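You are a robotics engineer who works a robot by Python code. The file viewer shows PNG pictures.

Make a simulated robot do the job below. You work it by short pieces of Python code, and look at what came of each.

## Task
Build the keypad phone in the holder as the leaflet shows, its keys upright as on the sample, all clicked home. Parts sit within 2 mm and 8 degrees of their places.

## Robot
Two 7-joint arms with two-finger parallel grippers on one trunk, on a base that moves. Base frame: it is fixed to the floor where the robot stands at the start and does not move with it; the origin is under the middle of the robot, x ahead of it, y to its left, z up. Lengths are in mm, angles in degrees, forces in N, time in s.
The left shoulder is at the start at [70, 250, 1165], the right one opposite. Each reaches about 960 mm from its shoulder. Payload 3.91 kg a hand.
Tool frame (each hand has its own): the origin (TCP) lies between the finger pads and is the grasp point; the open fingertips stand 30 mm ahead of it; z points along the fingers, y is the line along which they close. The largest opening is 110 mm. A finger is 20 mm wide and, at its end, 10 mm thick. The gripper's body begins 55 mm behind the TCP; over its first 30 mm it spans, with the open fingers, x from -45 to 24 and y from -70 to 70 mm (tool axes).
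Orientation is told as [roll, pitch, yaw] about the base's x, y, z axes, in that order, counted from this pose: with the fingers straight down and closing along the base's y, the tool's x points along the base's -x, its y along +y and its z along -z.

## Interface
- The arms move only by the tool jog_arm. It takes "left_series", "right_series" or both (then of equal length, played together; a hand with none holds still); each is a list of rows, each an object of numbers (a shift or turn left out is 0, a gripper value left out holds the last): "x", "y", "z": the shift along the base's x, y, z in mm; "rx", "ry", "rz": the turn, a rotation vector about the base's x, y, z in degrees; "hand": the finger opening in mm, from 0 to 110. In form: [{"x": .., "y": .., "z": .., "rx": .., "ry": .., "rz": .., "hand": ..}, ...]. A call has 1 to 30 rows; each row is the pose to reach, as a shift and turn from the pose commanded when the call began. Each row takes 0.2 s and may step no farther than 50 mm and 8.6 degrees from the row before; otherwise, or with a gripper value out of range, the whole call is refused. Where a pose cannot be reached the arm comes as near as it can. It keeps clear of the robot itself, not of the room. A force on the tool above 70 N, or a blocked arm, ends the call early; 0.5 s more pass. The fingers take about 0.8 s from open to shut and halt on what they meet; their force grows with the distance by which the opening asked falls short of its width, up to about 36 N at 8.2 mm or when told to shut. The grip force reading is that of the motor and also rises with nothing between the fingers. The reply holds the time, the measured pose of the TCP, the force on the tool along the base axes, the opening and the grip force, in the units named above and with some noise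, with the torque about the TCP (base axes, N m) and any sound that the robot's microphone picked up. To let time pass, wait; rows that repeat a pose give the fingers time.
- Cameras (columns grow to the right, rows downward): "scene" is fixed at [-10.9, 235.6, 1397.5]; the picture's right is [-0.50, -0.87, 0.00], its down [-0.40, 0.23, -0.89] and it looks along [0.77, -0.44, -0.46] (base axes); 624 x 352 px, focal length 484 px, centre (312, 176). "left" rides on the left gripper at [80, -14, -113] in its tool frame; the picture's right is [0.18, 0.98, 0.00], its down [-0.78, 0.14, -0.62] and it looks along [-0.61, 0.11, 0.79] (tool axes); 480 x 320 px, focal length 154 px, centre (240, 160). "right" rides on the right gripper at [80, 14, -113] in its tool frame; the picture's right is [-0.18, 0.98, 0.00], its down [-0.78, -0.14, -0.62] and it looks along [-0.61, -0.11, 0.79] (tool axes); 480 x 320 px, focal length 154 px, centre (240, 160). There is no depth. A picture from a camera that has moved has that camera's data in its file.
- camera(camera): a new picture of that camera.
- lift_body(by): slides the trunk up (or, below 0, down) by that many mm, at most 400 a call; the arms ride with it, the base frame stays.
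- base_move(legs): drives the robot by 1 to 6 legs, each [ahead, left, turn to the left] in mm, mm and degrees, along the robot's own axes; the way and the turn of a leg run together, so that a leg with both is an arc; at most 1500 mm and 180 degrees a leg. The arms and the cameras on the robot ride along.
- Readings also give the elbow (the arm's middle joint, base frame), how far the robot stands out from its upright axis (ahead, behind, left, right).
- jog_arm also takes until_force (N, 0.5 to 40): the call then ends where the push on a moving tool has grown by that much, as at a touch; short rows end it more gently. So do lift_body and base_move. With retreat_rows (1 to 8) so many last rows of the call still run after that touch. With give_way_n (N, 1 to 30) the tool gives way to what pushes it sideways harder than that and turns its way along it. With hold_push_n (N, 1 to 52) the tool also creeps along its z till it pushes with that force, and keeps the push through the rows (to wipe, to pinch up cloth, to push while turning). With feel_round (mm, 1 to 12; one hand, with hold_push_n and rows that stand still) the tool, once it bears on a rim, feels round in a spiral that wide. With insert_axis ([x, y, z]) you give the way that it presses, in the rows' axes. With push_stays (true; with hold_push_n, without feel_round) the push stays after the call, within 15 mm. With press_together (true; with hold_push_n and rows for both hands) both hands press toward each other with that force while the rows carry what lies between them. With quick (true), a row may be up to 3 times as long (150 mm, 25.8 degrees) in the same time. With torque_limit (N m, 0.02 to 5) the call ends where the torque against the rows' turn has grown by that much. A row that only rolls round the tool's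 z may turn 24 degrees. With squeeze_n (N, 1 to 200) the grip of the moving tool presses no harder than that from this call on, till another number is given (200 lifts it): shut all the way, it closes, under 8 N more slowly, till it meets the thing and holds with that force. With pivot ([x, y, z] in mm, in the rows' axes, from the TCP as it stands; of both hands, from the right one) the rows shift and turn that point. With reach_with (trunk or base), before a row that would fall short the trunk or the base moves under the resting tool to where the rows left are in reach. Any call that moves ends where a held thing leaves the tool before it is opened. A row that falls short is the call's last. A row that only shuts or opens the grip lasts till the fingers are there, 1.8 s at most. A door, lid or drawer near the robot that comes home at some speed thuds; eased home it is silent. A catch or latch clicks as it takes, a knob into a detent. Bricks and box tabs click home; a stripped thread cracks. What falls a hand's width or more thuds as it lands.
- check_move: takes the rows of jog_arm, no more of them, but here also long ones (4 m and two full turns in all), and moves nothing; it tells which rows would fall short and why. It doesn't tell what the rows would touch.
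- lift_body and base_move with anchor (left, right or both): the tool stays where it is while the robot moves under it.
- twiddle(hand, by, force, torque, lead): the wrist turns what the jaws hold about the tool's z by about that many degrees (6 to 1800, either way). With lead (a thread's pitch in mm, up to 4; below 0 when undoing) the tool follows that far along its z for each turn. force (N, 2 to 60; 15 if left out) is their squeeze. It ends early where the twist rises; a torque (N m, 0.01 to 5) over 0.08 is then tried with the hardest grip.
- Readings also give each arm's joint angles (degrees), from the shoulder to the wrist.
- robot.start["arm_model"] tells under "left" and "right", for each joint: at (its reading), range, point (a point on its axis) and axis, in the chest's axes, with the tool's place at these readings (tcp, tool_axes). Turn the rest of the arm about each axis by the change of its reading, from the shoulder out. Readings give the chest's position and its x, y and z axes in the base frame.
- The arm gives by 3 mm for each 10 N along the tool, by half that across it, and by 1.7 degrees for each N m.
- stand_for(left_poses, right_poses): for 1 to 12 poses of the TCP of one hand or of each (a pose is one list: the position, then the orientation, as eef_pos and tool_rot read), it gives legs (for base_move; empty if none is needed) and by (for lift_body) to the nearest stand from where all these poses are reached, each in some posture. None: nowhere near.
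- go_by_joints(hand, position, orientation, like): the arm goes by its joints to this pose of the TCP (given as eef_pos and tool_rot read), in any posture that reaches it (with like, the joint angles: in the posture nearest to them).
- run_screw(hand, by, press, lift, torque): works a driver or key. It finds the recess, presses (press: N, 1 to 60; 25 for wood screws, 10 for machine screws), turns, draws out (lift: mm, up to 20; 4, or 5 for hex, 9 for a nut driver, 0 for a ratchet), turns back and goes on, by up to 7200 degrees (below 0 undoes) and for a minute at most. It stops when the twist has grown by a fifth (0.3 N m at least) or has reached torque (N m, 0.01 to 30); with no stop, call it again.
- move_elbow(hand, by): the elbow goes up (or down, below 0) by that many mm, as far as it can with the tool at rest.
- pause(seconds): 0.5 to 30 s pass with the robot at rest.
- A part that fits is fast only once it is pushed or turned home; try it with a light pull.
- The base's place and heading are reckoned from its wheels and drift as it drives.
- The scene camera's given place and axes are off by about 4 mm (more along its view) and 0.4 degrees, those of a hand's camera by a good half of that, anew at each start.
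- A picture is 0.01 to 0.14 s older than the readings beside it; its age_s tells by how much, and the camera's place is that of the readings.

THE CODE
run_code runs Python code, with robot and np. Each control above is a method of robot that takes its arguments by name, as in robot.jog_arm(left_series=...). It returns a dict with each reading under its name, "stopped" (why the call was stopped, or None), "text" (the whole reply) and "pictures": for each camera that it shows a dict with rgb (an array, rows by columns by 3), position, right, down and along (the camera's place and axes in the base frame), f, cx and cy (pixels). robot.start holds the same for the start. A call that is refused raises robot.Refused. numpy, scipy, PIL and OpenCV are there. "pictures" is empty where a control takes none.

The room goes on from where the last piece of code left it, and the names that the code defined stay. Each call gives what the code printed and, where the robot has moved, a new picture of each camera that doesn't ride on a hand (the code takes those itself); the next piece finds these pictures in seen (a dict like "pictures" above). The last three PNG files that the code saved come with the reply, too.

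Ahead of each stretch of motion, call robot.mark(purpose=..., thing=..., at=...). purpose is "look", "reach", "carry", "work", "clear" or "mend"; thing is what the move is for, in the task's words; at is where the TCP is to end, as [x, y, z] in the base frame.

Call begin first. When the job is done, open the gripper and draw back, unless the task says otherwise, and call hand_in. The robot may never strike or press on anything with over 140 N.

Request:
begin()

```text
The code runs in /workdir/runs/start0.
t: 0.0
left_eef_pos: [684.2, 110.6, 1111.7]
left_tool_rot: [0.1, 0.0, 0.0]
left_ft_force: [-0.1, 0.0, -0.2]
left_moment: [-0.01, -0.05, 0.03]
left_grip_width: 109.8
left_finger_force: 0.0
left_joint angles: [86.2, 18.7, -60.9, 73.8, 77.7, -115.4, 51.4]
left_elbow: [455.2, 361.2, 1148.1]
right_eef_pos: [435.4, -248.0, 1157.2]
right_tool_rot: [0.0, 0.1, 0.0]
right_ft_force: [0.1, 0.6, -0.5]
right_moment: [-0.02, 0.02, 0.0]
right_grip_width: 110.1
right_finger_force: 0.1
right_joint angles: [92.5, 53.4, -60.5, 122.7, -70.5, 115.2, -105.9]
right_elbow: [321.1, -560.3, 1185.8]
trunk travel left (down, up): [-600.0, 340.0]
robot x, y, heading: [-3.4, -0.3, 0.2]
stands out: [741.0, 290.0, 448.0, 642.0]
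chest position: [4.4, -2.1, 1165.0]
chest axes: [[1.0, 0.0, -0.0042], [0.0, 1.0, 0.0008], [0.0042, -0.0008, 1.0]]
at 0 s; pictures: scene
```

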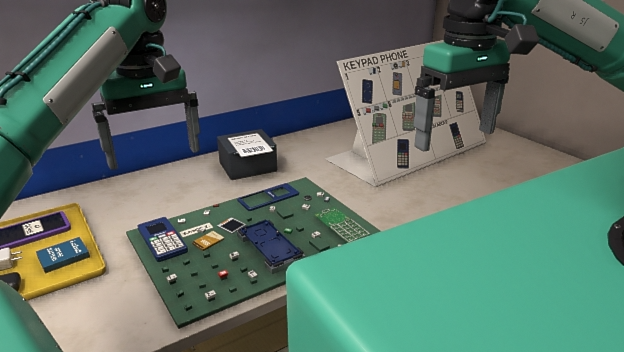

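```python
from PIL import Image
import cv2, json
print(robot.start.keys())
pics={}
for c in ['scene','left','right']:
    r=robot.camera(camera=c)
    p=r['pictures'][c]; pics[c]=p
    print(c,{k:(np.round(v,3).tolist() if k!='rgb' else v.shape) for k,v in p.items()})
    Image.fromarray(p['rgb']).resize((p['rgb'].shape[1]*3,p['rgb'].shape[0]*3),Image.LANCZOS).save(c+'.png')
print(r['text'])
print(robot.start['arm_model'])
```

```text
dict_keys(['stopped', 'text', 't', 'left_eef_pos', 'left_tool_rot', 'left_ft_force', 'left_moment', 'left_grip_width', 'left_finger_force', 'left_joint angles', 'left_elbow', 'right_eef_pos', 'right_tool_rot', 'right_ft_force', 'right_moment', 'right_grip_width', 'right_finger_force', 'right_joint angles', 'right_elbow', 'trunk travel left (down, up)', 'robot x, y, heading', 'stands out', 'chest position', 'chest axes', 'pictures', 'arm_model'])
scene {'position': [-10.9, 235.6, 1397.5], 'right': [-0.498, -0.867, 0.0], 'down': [-0.398, 0.229, -0.888], 'along': [0.77, -0.443, -0.459], 'f': 483.6, 'cx': 312.0, 'cy': 176.0, 'age_s': 0.104, 'rgb': (352, 624, 3)}
left {'position': [603.9, 94.7, 1224.2], 'right': [-0.179, 0.984, 0.0], 'down': [0.776, 0.141, 0.614], 'along': [0.604, 0.11, -0.789], 'f': 154.5, 'cx': 240.0, 'cy': 160.0, 'age_s': 0.033, 'rgb': (320, 480, 3)}
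right {'position': [357.2, -233.3, 1270.0], 'right': [0.179, 0.984, 0.002], 'down': [0.776, -0.142, 0.615], 'along': [0.605, -0.109, -0.789], 'f': 154.5, 'cx': 240.0, 'cy': 160.0, 'age_s': 0.04, 'rgb': (320, 480, 3)}
taken
{'left': {'at': [86.24, 18.69, -60.93, 73.8, 77.69, -115.4, 51.36], 'range': [[-66.0, 170.0], [-23.0, 147.0], [-147.0, 147.0], [2.0, 144.0], [-164.0, 164.0], [-115.0, 115.0], [-172.0, 172.0]], 'point': [[65.1, 175.3, 0.5], [65.1, 250.9, 0.4], [178.6, 289.4, -6.6], [449.5, 362.5, -13.6], [532.3, 289.8, 34.0], [673.4, 112.3, 143.1], [673.9, 112.3, 88.1]], 'axis': [[0.0, -1.0, 0.0008], [0.0614, 0.0008, 0.9981], [-0.9455, -0.3204, 0.0584], [0.1018, -0.4609, -0.8816], [-0.5609, 0.7053, -0.4335], [-0.7811, -0.6244, -0.0054], [-0.0075, 0.0006, 1.0]], 'slides': [False, False, False, False, False, False, False], 'tcp': [674.9, 112.2, -46.9], 'tool_axes': [[-1.0, 0.0, -0.0075], [0.0, 1.0, -0.0006], [0.0075, -0.0006, -1.0]]}, 'right': {'at': [92.47, 53.41, -60.45, 122.75, -70.54, 115.16, -105.92], 'range': [[-66.0, 170.0], [-23.0, 147.0], [-147.0, 147.0], [2.0, 144.0], [-164.0, 164.0], [-115.0, 115.0], [-172.0, 172.0]], 'point': [[65.1, -173.5, 0.7], [65.1, -249.1, 0.8], [136.6, -345.4, 4.3], [316.8, -559.9, 22.8], [363.1, -464.6, 79.4], [424.8, -245.6, 186.7], [425.2, -245.6, 131.7]], 'axis': [[0.0, -1.0, 0.0008], [0.0473, -0.0008, -0.9989], [0.5955, -0.8029, 0.0288], [-0.4366, -0.2933, 0.8505], [0.2451, 0.8708, 0.4261], [-0.9616, 0.2743, -0.0074], [0.0074, -0.0009, -1.0]], 'slides': [False, False, False, False, False, False, False], 'tcp': [426.2, -245.7, -3.3], 'tool_axes': [[-1.0, 0.0, -0.0074], [0.0, 1.0, -0.0009], [0.0074, -0.0009, -1.0]]}}
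at 0 s; pictures: scene.png, left.png, right.png
```

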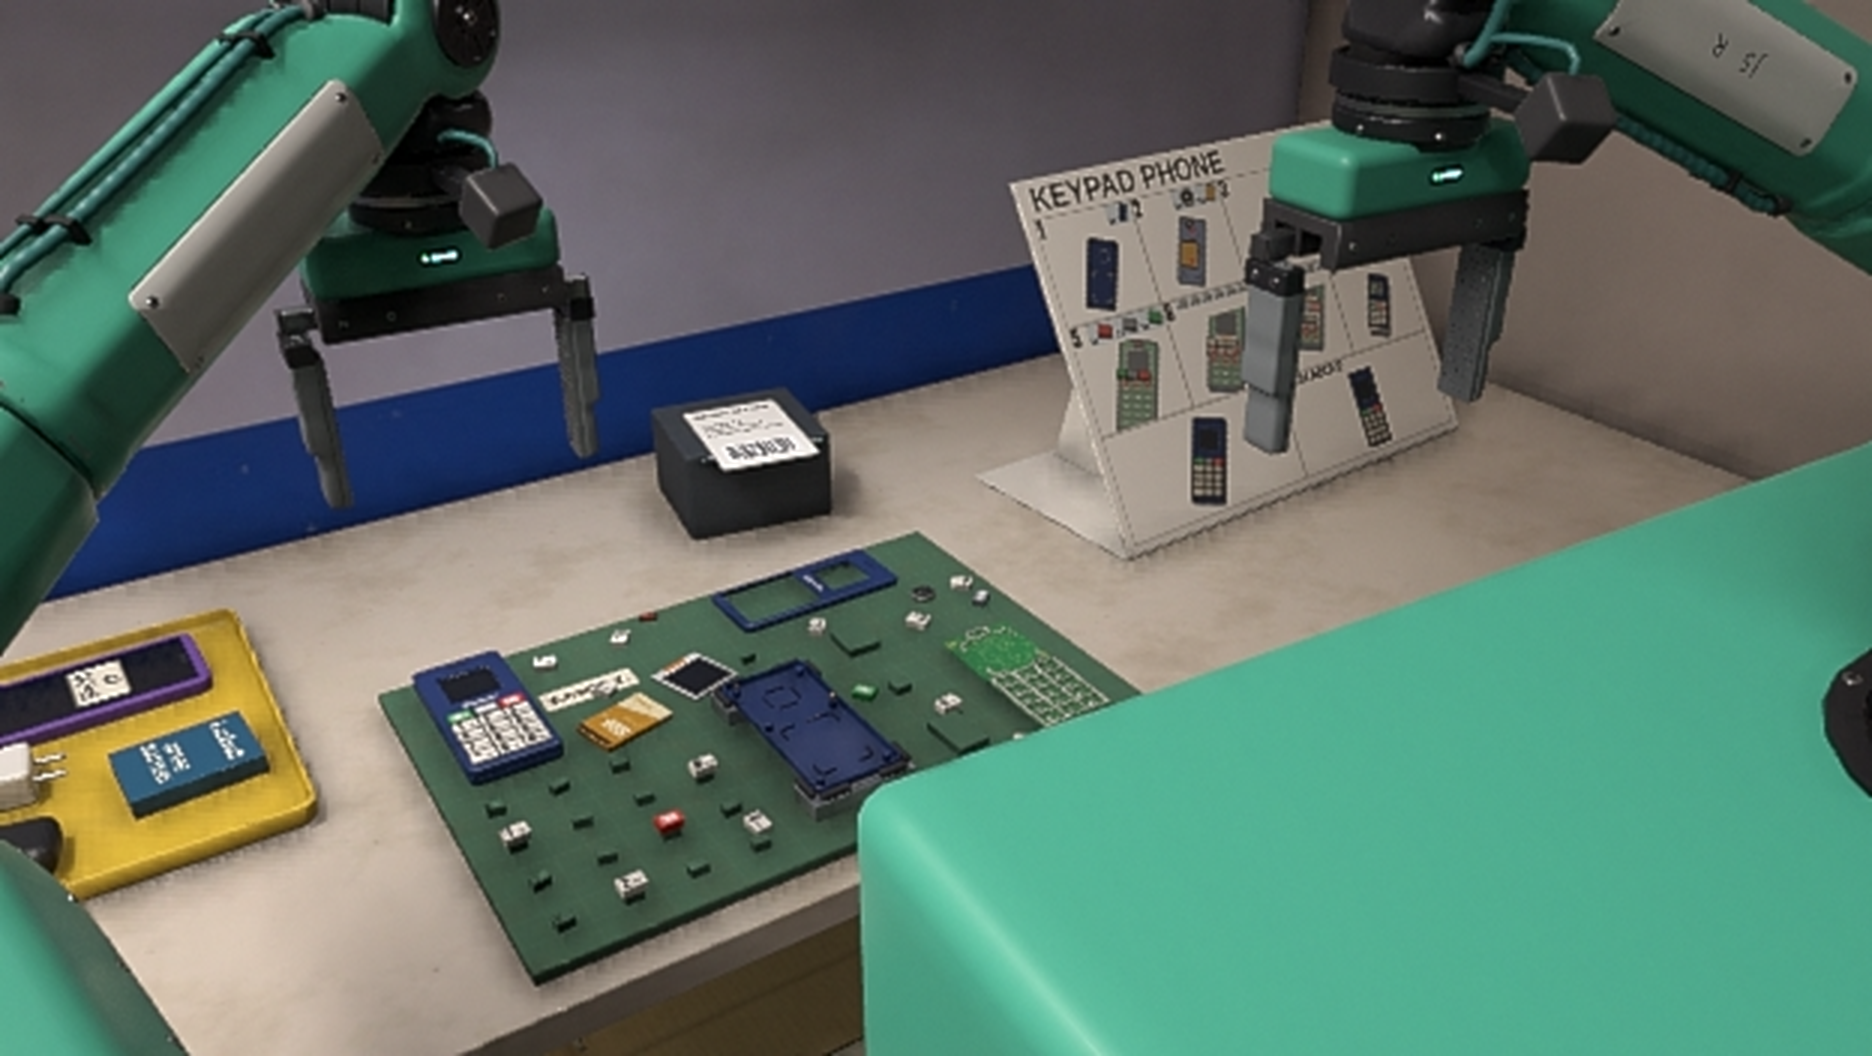

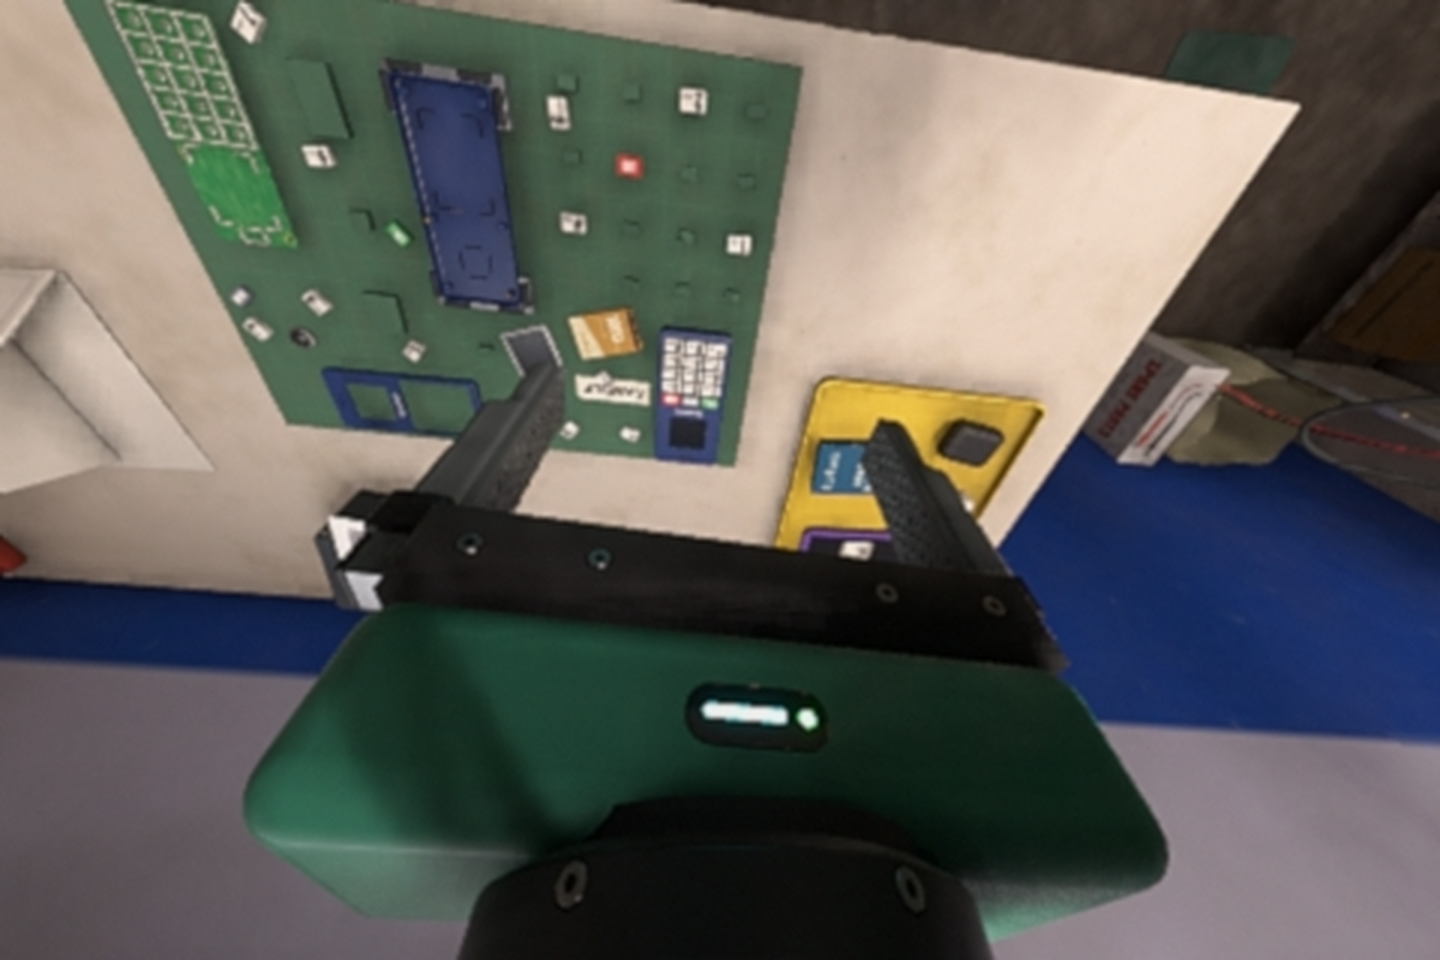

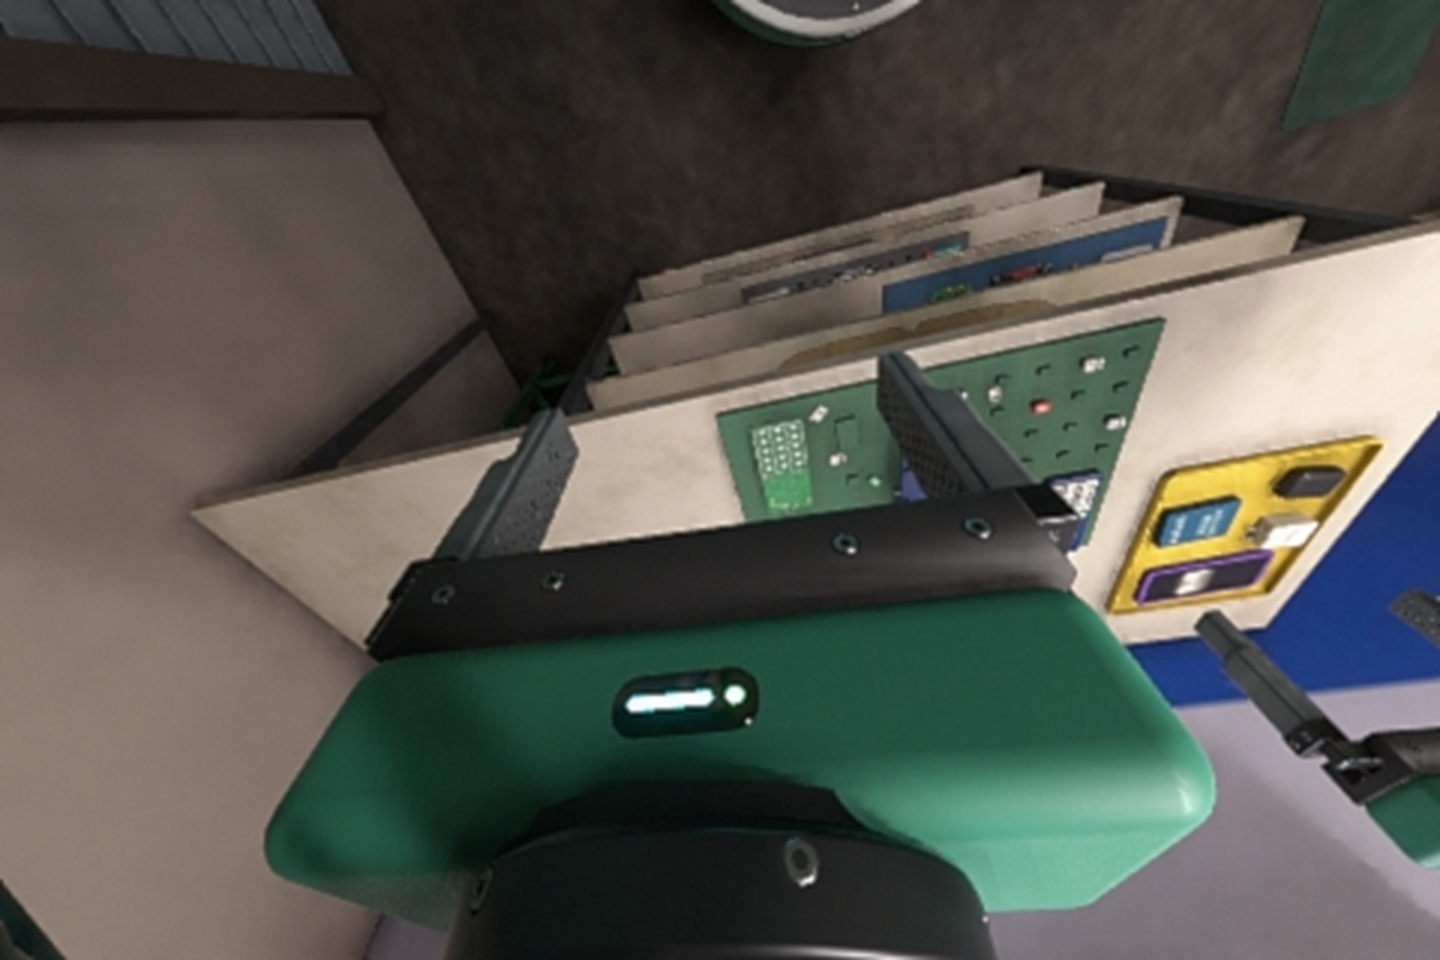

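```python
def grab(c,n=6):
    acc=[];ps=[]
    for i in range(n):
        p=robot.camera(camera=c)['pictures'][c]; acc.append(p['rgb'].astype(np.float32)); ps.append(p)
    q=dict(p); q['rgb']=np.mean(acc,0)
    for k in ['position','right','down','along']: q[k]=np.mean([np.array(x[k],float) for x in ps],0)
    return q
def ray(p,u,v):
    d=np.array(p['along'])+np.array(p['right'])*(u-p['cx'])/p['f']+np.array(p['down'])*(v-p['cy'])/p['f']
    return np.array(p['position'],float),d/np.linalg.norm(d)
def onz(p,u,v,z):
    o,d=ray(p,u,v); return o+d*(z-o[2])/d[2]
def proj(p,X):
    X=np.asarray(X,float)-np.array(p['position']); a=X@np.array(p['along'])
    return np.stack([p['cx']+p['f']*(X@np.array(p['right']))/a,p['cy']+p['f']*(X@np.array(p['down']))/a],-1)
def tri(obs):
    A=np.zeros((3,3));b=np.zeros(3);R=[]
    for p,u,v in obs:
        o,d=ray(p,u,v);M=np.eye(3)-np.outer(d,d);A+=M;b+=M@o;R.append((o,M))
    X=np.linalg.solve(A,b);return X,[float(np.linalg.norm(M@(X-o))) for o,M in R]
def crop(p,u0,v0,u1,v1,s,name,g=1.0):
    im=np.clip(p['rgb'][v0:v1,u0:u1],0,255)
    im=cv2.resize(im.astype(np.float32),None,fx=s,fy=s,interpolation=cv2.INTER_CUBIC)
    im=255*(np.clip(im,0,255)/255)**g
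    Image.fromarray(im.astype(np.uint8)).save(name)
S0=grab('scene',12);L0=grab('left',12);R0=grab('right',12)
for a,b in [((380,692),(736,465)),((918,532),(287,422)),((537,975),(802,68)),((668,820),(628,165))]:
    print(tri([(S0,a[0]/3,a[1]/3),(L0,b[0]/3,b[1]/3)]))
crop(S0,325,30,500,195,7,'a.png')
crop(S0,120,170,390,335,6,'b.png',0.8)
crop(L0,10,0,280,165,6,'c.png',0.8)
```

```text
(array([855.98798628, 155.92300675, 868.13223922]), [0.27647609562282877, 0.27647609562284997])
(array([ 894.16107685, -264.30083188,  855.09120358]), [4.931948601532454, 4.931948601532432])
(array([571.10346359, 137.58831732, 854.19360276]), [1.1354120296212562, 1.135412029621259])
(array([636.82812031,  40.64628389, 869.14878699]), [0.7990436941143434, 0.7990436941143565])
at 0 s; pictures: a.png, b.png, c.png
```

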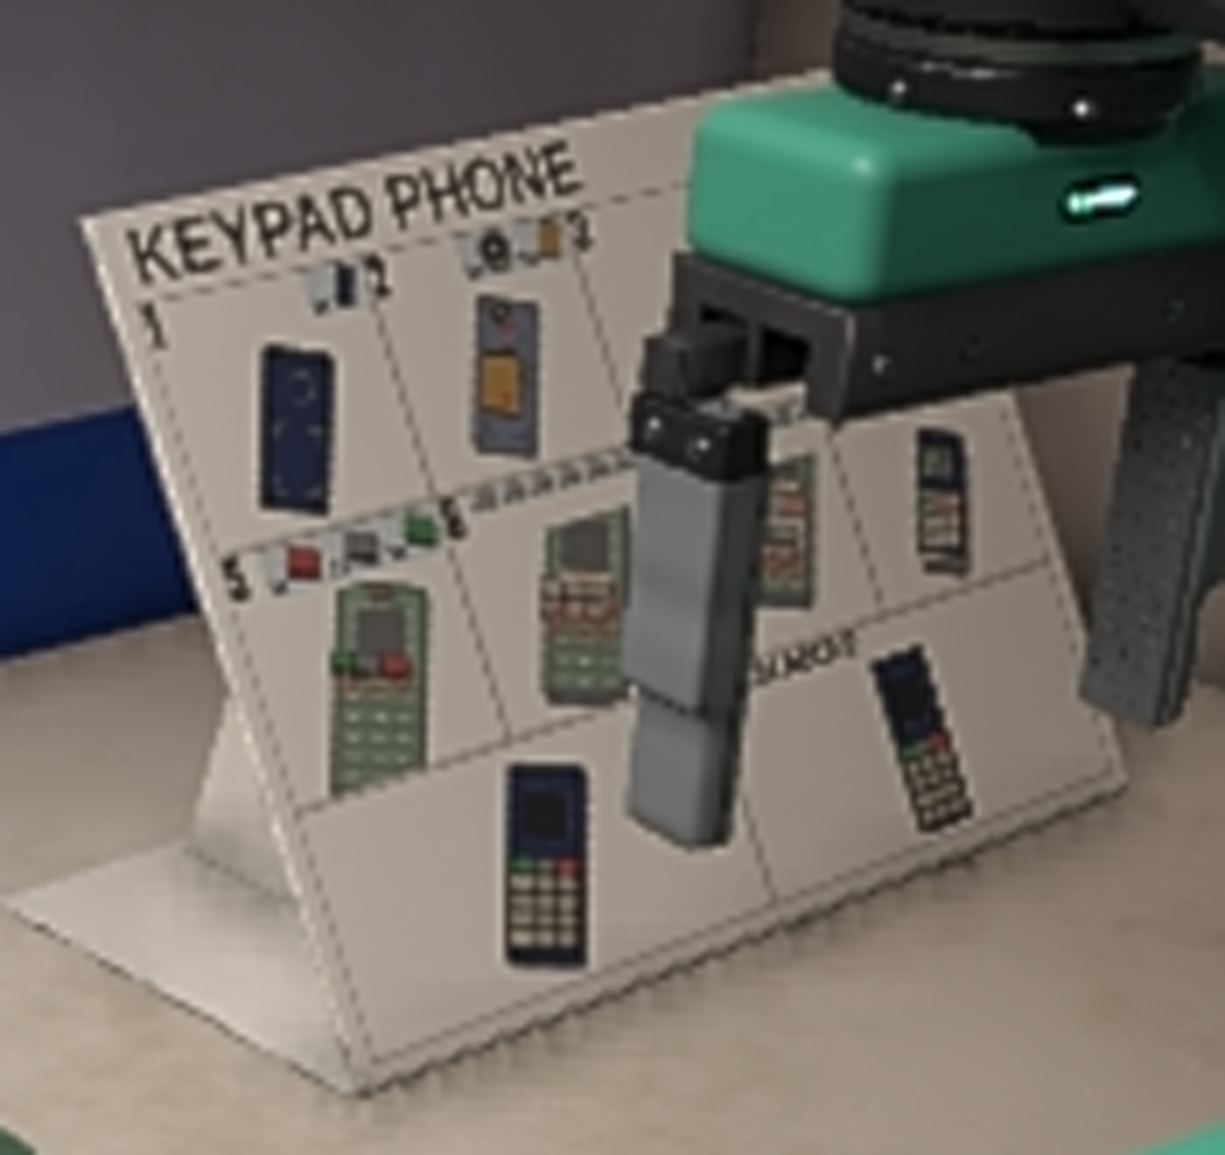

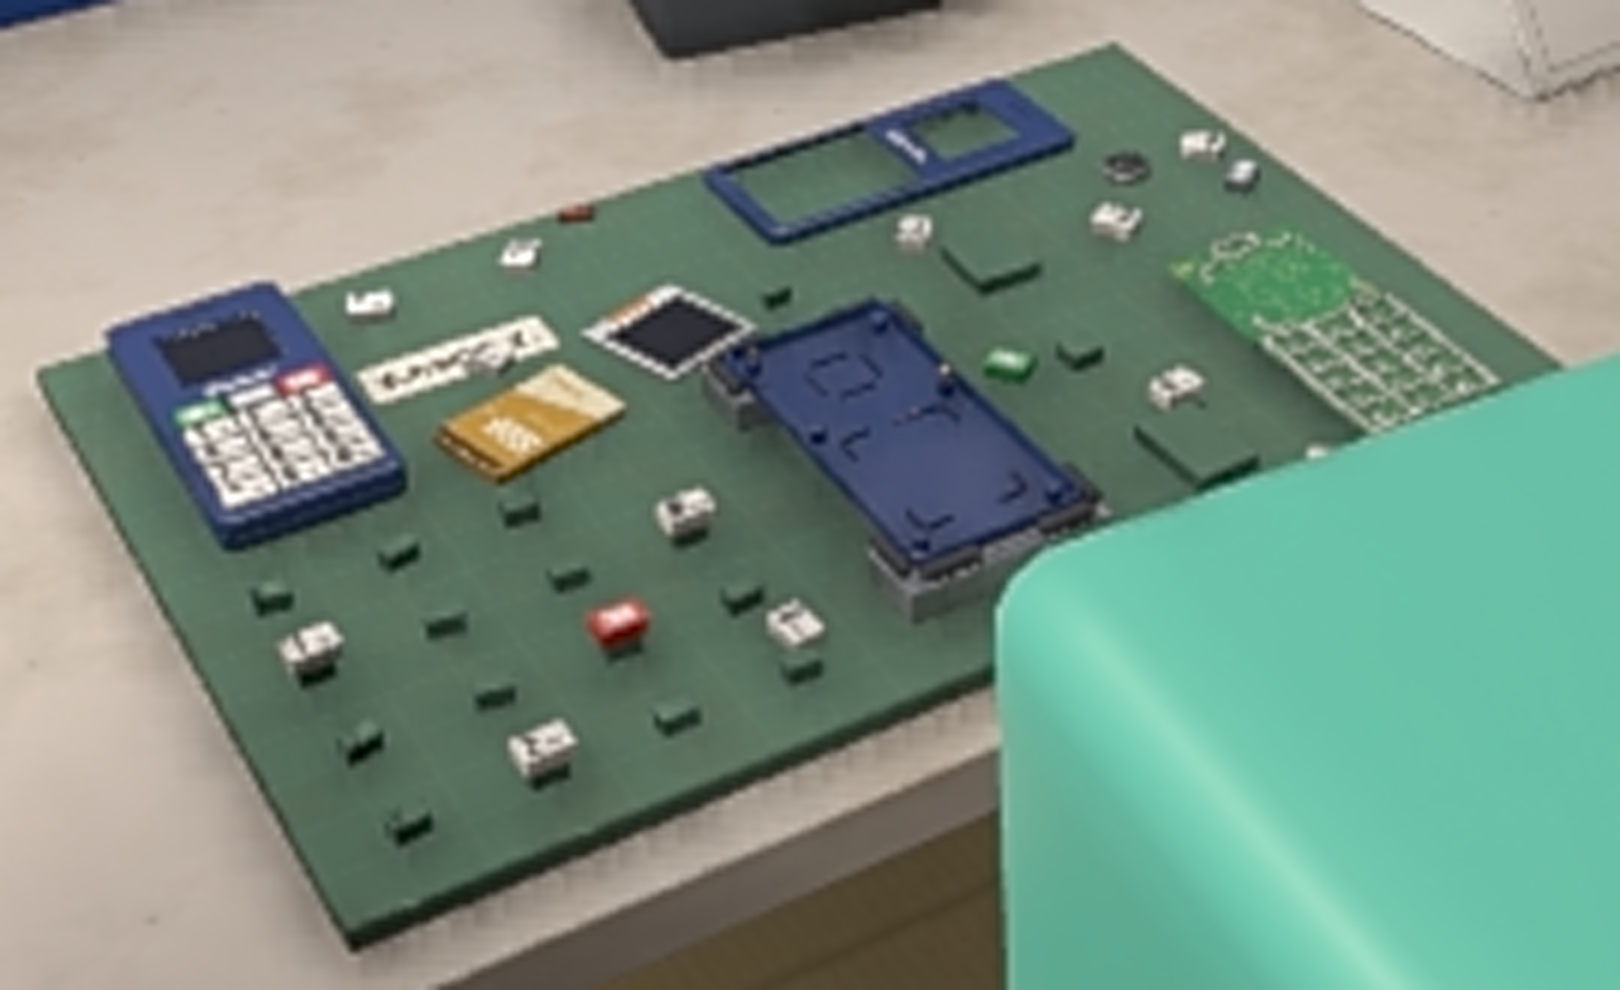

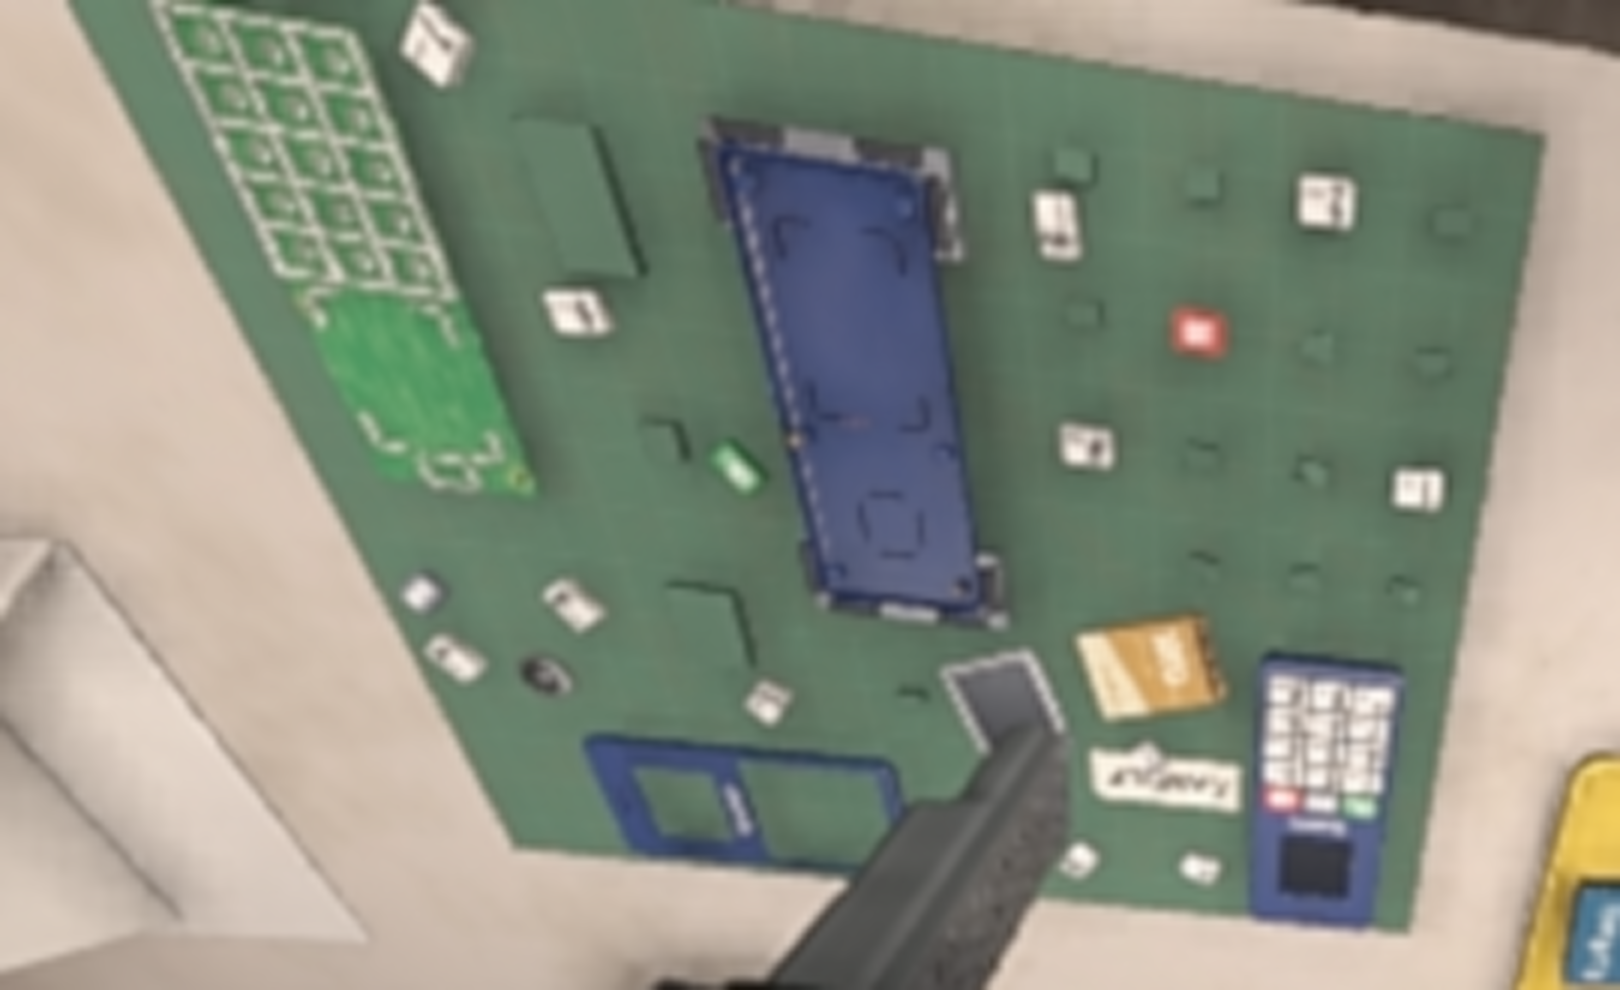

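```python
def ortho(p,z,x0,x1,y0,y1,s,grid=20,g=0.8,name=None,lab=True):
    # picture: up = +x, left = +y
    H=int((x1-x0)*s);W=int((y1-y0)*s)
    xs=x1-(np.arange(H)+.5)/s; ys=y1-(np.arange(W)+.5)/s
    X=np.stack([np.repeat(xs[:,None],W,1),np.repeat(ys[None],H,0),np.full((H,W),z)],-1)
    uv=proj(p,X).astype(np.float32)
    im=cv2.remap(p['rgb'].astype(np.float32),uv[...,0]-.5,uv[...,1]-.5,cv2.INTER_CUBIC)
    im=(255*(np.clip(im,0,255)/255)**g).astype(np.uint8).copy()
    if grid:
        for x in np.arange(np.ceil(x0/grid)*grid,x1,grid):
            r=int((x1-x)*s); cv2.line(im,(0,r),(12,r),(255,255,0),1); cv2.putText(im,'%d'%x,(14,r+4),0,0.4,(255,255,0),1)
            for y in np.arange(np.ceil(y0/grid)*grid,y1,grid):
                cv2.circle(im,(int((y1-y)*s),r),1,(255,255,0),-1)
        for y in np.arange(np.ceil(y0/grid)*grid,y1,grid):
            c=int((y1-y)*s); cv2.line(im,(c,0),(c,12),(255,255,0),1); cv2.putText(im,'%d'%y,(c-14,24),0,0.4,(255,255,0),1)
    if name: Image.fromarray(im).save(name)
    return im
ortho(S0,864,540,920,-300,190,3,name='a.png')
ortho(L0,864,540,920,-300,190,3,name='b.png')
print(tri([(S0,325+360/7,30+1095/7),(L0,10+365/6,940/6)]))
for uv in [(360,1095),(1125,785),(10,905)]:
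    print(onz(S0,325+uv[0]/7,30+uv[1]/7,853))
for uv in [(470,1056),(860,890),(1770,480),(1490,380),(0,620)]:
    print(onz(S0,uv[0]/3,uv[1]/3,853))
```

```text
(array([1377.84257071, -866.08921107,  436.94099452]), [5.9823597788236125, 5.9823597788236915])
[ 780.45790573 -394.06356892  853.        ]
[ 838.17527082 -820.53190112  853.        ]
[ 966.40241455 -369.73815705  853.        ]
[535.58311371 179.34046558 853.        ]
[546.47510601 -36.38568014 853.        ]
[ 618.62219658 -966.08337013  853.        ]
[ 905.81515653 -941.81147823  853.        ]
[1115.46039952  374.24010876  853.        ]
at 0 s; pictures: a.png, b.png
```

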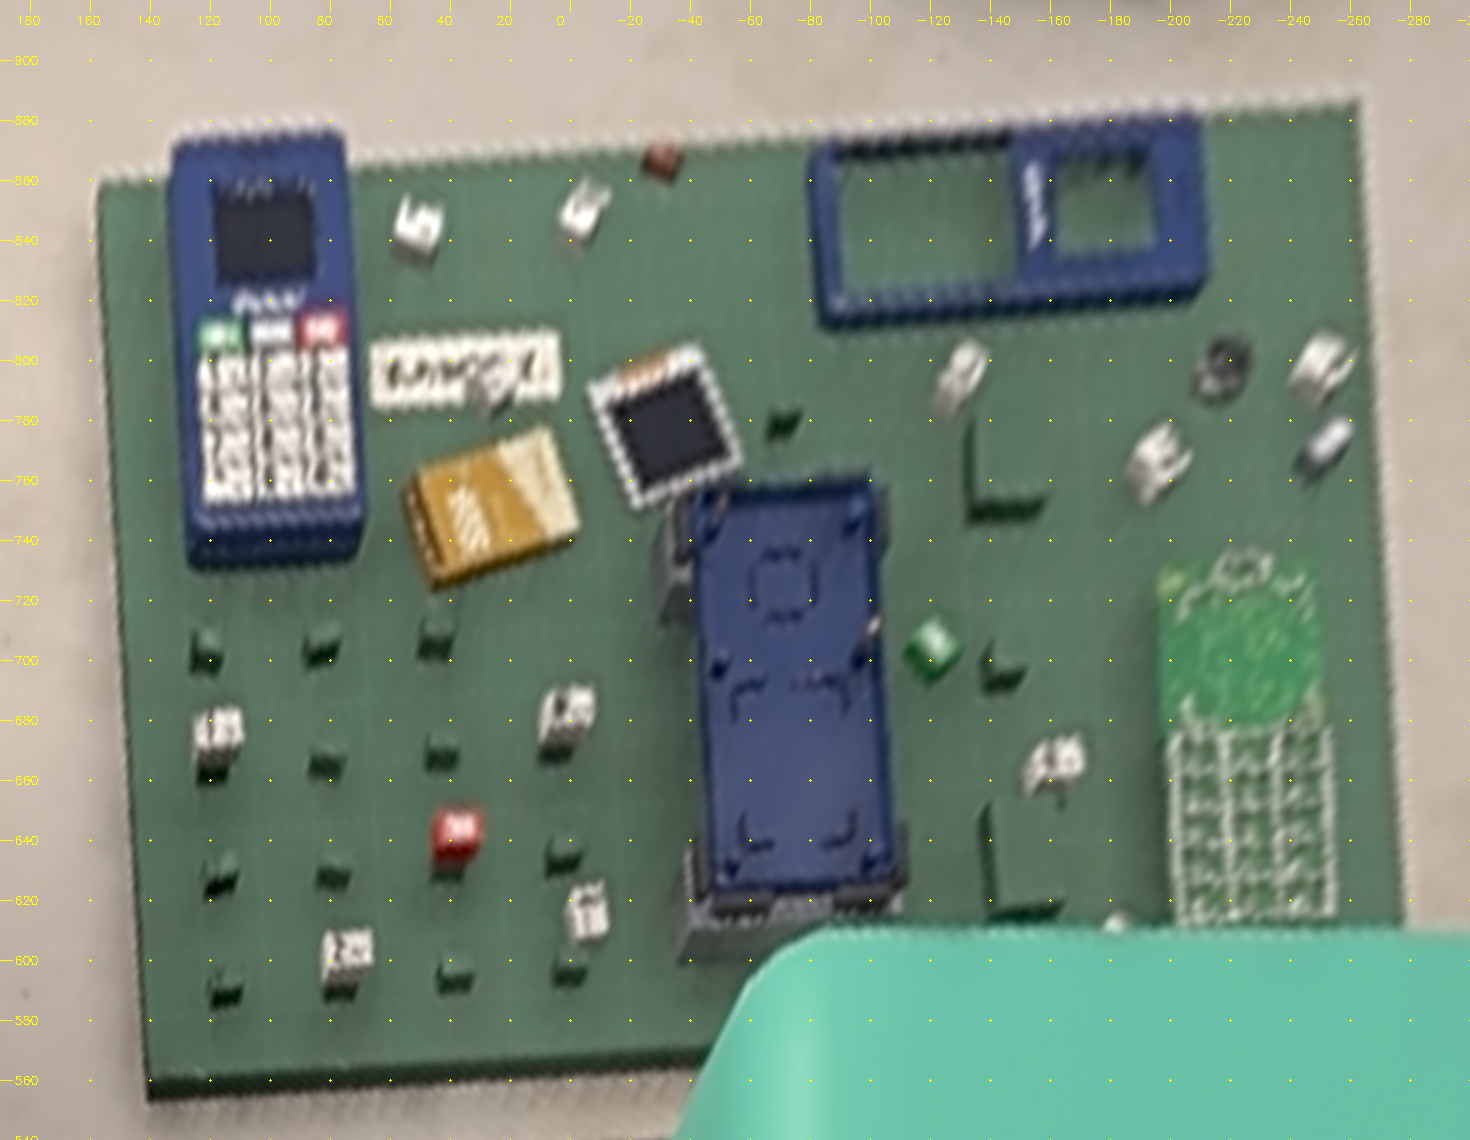

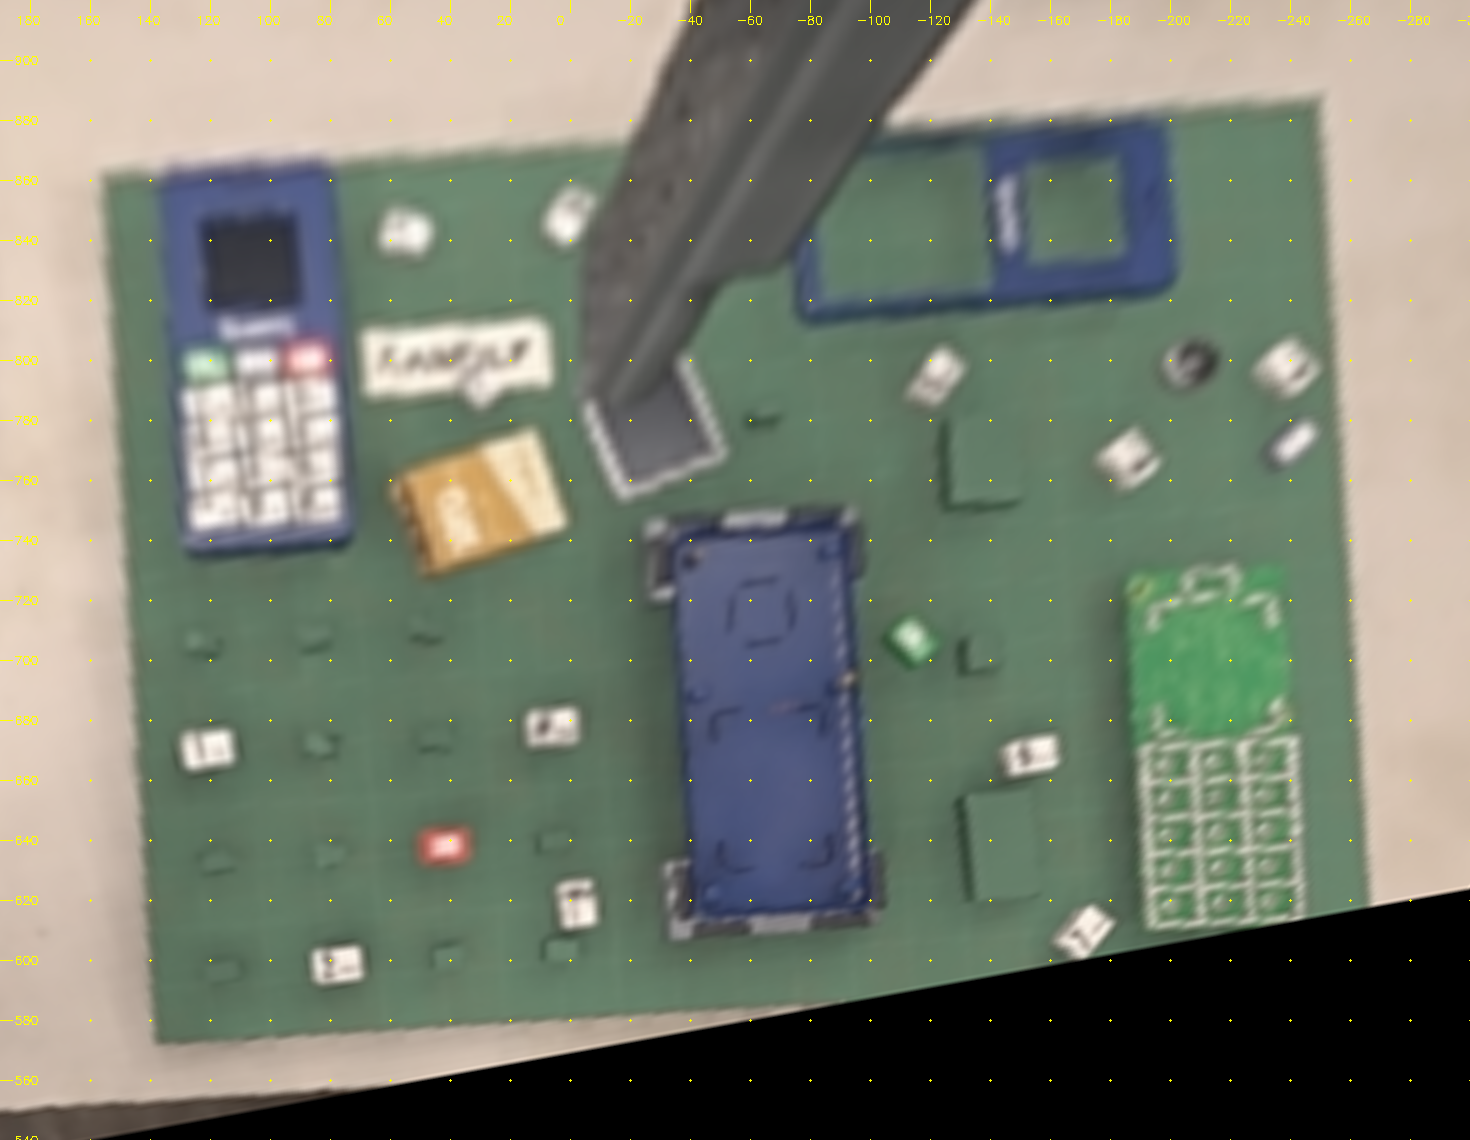

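```python
from scipy.spatial.transform import Rotation as Rot, Slerp
import pickle
RD=np.diag([-1.,1,-1])
def Rof(rpy): return Rot.from_euler('xyz',rpy,degrees=True).as_matrix()@RD
def rpyof(R): return Rot.from_matrix(R@RD).as_euler('xyz',degrees=True)
def state(n=4):
    rs=[robot.camera(camera='left') for i in range(n)]
    return rs
rs=state(10)
for k in ['left_eef_pos','right_eef_pos','left_tool_rot','right_tool_rot','left_grip_width','left_ft_force','left_joint angles']:
    if k in rs[0]:
        a=np.array([r[k] for r in rs]);print(k,a.mean(0).round(2),a.std(0).round(2))
print(rs[0].keys())
print(np.array([r['pictures']['left']['position'] for r in rs]))
print(rs[0]['pictures']['left']['right'])
print(robot.stand_for(right_poses=[[865,-28,890,0,0,0],[800,-240,890,0,0,45],[845,-140,890,0,0,-87],[605,-170,890,0,0,45],[680,-65,910,0,0,0]],left_poses=[[850,0,890,0,0,60],[845,55,890,0,0,0],[600,78,890,0,0,0],[680,-65,910,0,0,0]]))
```

```text
dict_keys(['stopped', 'text', 'taken', 'pictures'])
[[ 603.9   94.7 1224.2]
 [ 603.9   94.7 1224.2]
 [ 603.9   94.7 1224.2]
 [ 603.9   94.7 1224.2]
 [ 603.9   94.7 1224.2]
 [ 603.9   94.7 1224.2]
 [ 603.9   94.7 1224.2]
 [ 603.9   94.7 1224.2]
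 [ 603.9   94.7 1224.2]
 [ 603.9   94.7 1224.2]]
[-1.792e-01  9.838e-01  2.000e-04]
{'stopped': None, 'text': 'legs: [[225.0, 0.0, 0.0]]\nby: 0.0', 'legs': [[225.0, 0.0, 0.0]], 'by': 0.0, 'pictures': {}}
at 0 s; pictures: scene
```

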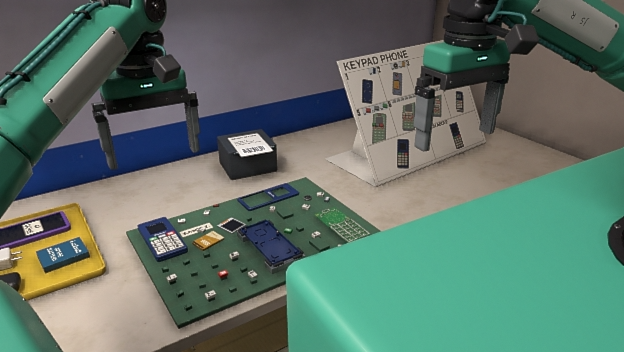

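```python
st=robot.start
def row(dp,rv=(0,0,0),hand=None):
    d=dict(x=float(dp[0]),y=float(dp[1]),z=float(dp[2]),rx=float(rv[0]),ry=float(rv[1]),rz=float(rv[2]))
    if hand is not None: d['hand']=float(hand)
    return d
for ahead in [150,180,200]:
    for h,T in [('right',[865,-28,890,0]),('right',[845,-140,890,-87]),('right',[845,-140,890,93]),('left',[850,0,890,60]),('left',[865,-28,890,0])]:
        p=np.array(st[h+'_eef_pos']); d=np.array(T[:3])-[ahead,0,0]-p
        r=robot.check_move(**{h+'_series':[row(d,(0,0,T[3]))]})
        print(ahead,h,T,r['text'][:250].replace('\n',' | '))
```

```text
150 right [865, -28, 890, 0] every row is in reach
150 right [845, -140, 890, -87] every row is in reach
150 right [845, -140, 890, 93] right hand would fall short: row 1 (row 1: joint 7 at its end (1 is at the shoulder); short by 165.0 mm and 40.0 degrees; another posture of the arm reaches the last pose; with reach_with the robot looks for a place from which the rows are in reach)
150 left [850, 0, 890, 60] every row is in reach
150 left [865, -28, 890, 0] every row is in reach
180 right [865, -28, 890, 0] every row is in reach
180 right [845, -140, 890, -87] every row is in reach
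180 right [845, -140, 890, 93] right hand would fall short: row 1 (row 1: joint 7 at its end (1 is at the shoulder); short by 150.0 mm and 38.0 degrees; another posture of the arm reaches the last pose; with reach_with the robot looks for a place from which the rows are in reach)
180 left [850, 0, 890, 60] every row is in reach
180 left [865, -28, 890, 0] every row is in reach
200 right [865, -28, 890, 0] every row is in reach
200 right [845, -140, 890, -87] every row is in reach
200 right [845, -140, 890, 93] right hand would fall short: row 1 (row 1: joint 7 at its end (1 is at the shoulder); short by 141.0 mm and 37.0 degrees; another posture of the arm reaches the last pose; with reach_with the robot looks for a place from which the rows are in reach)
200 left [850, 0, 890, 60] every row is in reach
200 left [865, -28, 890, 0] every row is in reach
at 0 s; pictures: scene
```

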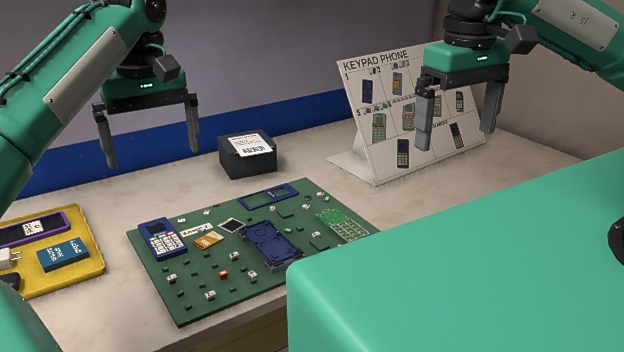

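```python
robot.mark(purpose='reach',thing='phone parts on the mat',at=[595,-248,1157])
r=robot.base_move(legs=[[160,0,0]])
print(r['text'])
S1=grab('scene',10);L1=grab('left',10);R1=grab('right',10)
for p in (S1,L1,R1): print({k:np.round(p[k],4).tolist() for k in ['position','right','down','along']})
crop(L1,0,0,480,320,3,'a.png');crop(R1,0,0,480,320,3,'b.png')
```

```text
t: 2.2
left_eef_pos: [849.6, 109.5, 1112.6]
left_tool_rot: [0.1, 0.0, -0.1]
left_ft_force: [-0.1, -0.4, 0.0]
left_moment: [0.01, -0.05, 0.02]
left_grip_width: 109.8
left_finger_force: 0.0
left_joint angles: [86.2, 18.7, -60.9, 73.8, 77.7, -115.5, 51.4]
left_elbow: [620.2, 363.4, 1149.4]
right_eef_pos: [599.9, -248.9, 1157.9]
right_tool_rot: [0.1, 0.1, -0.1]
right_ft_force: [-1.0, 0.6, -0.3]
right_moment: [0.03, -0.03, 0.0]
right_grip_width: 110.1
right_finger_force: 0.1
right_joint angles: [92.5, 53.4, -60.4, 122.7, -70.5, 115.2, -105.9]
right_elbow: [486.0, -563.7, 1186.5]
trunk travel left (down, up): [-600.0, 340.0]
robot x, y, heading: [162.4, -1.5, -0.4]
stands out: [741.0, 290.0, 448.0, 642.0]
chest position: [171.6, -1.4, 1163.9]
chest axes: [[1.0, -0.0012, -0.0039], [0.0012, 1.0, 0.0008], [0.0039, -0.0008, 1.0]]
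{'position': [-10.9, 235.6, 1397.5], 'right': [-0.4983, -0.867, 0.0], 'down': [-0.3982, 0.2288, -0.8883], 'along': [0.7702, -0.4426, -0.4592]}
{'position': [769.4, 94.2, 1225.2], 'right': [-0.1759, 0.9844, 0.0031], 'down': [0.7766, 0.1369, 0.615], 'along': [0.605, 0.1105, -0.7885]}
{'position': [522.2, -234.2, 1272.2], 'right': [0.1777, 0.9841, 0.0013], 'down': [0.7768, -0.1411, 0.6138], 'along': [0.6041, -0.108, -0.7895]}
at 2 s; pictures: scene, a.png, b.png
```

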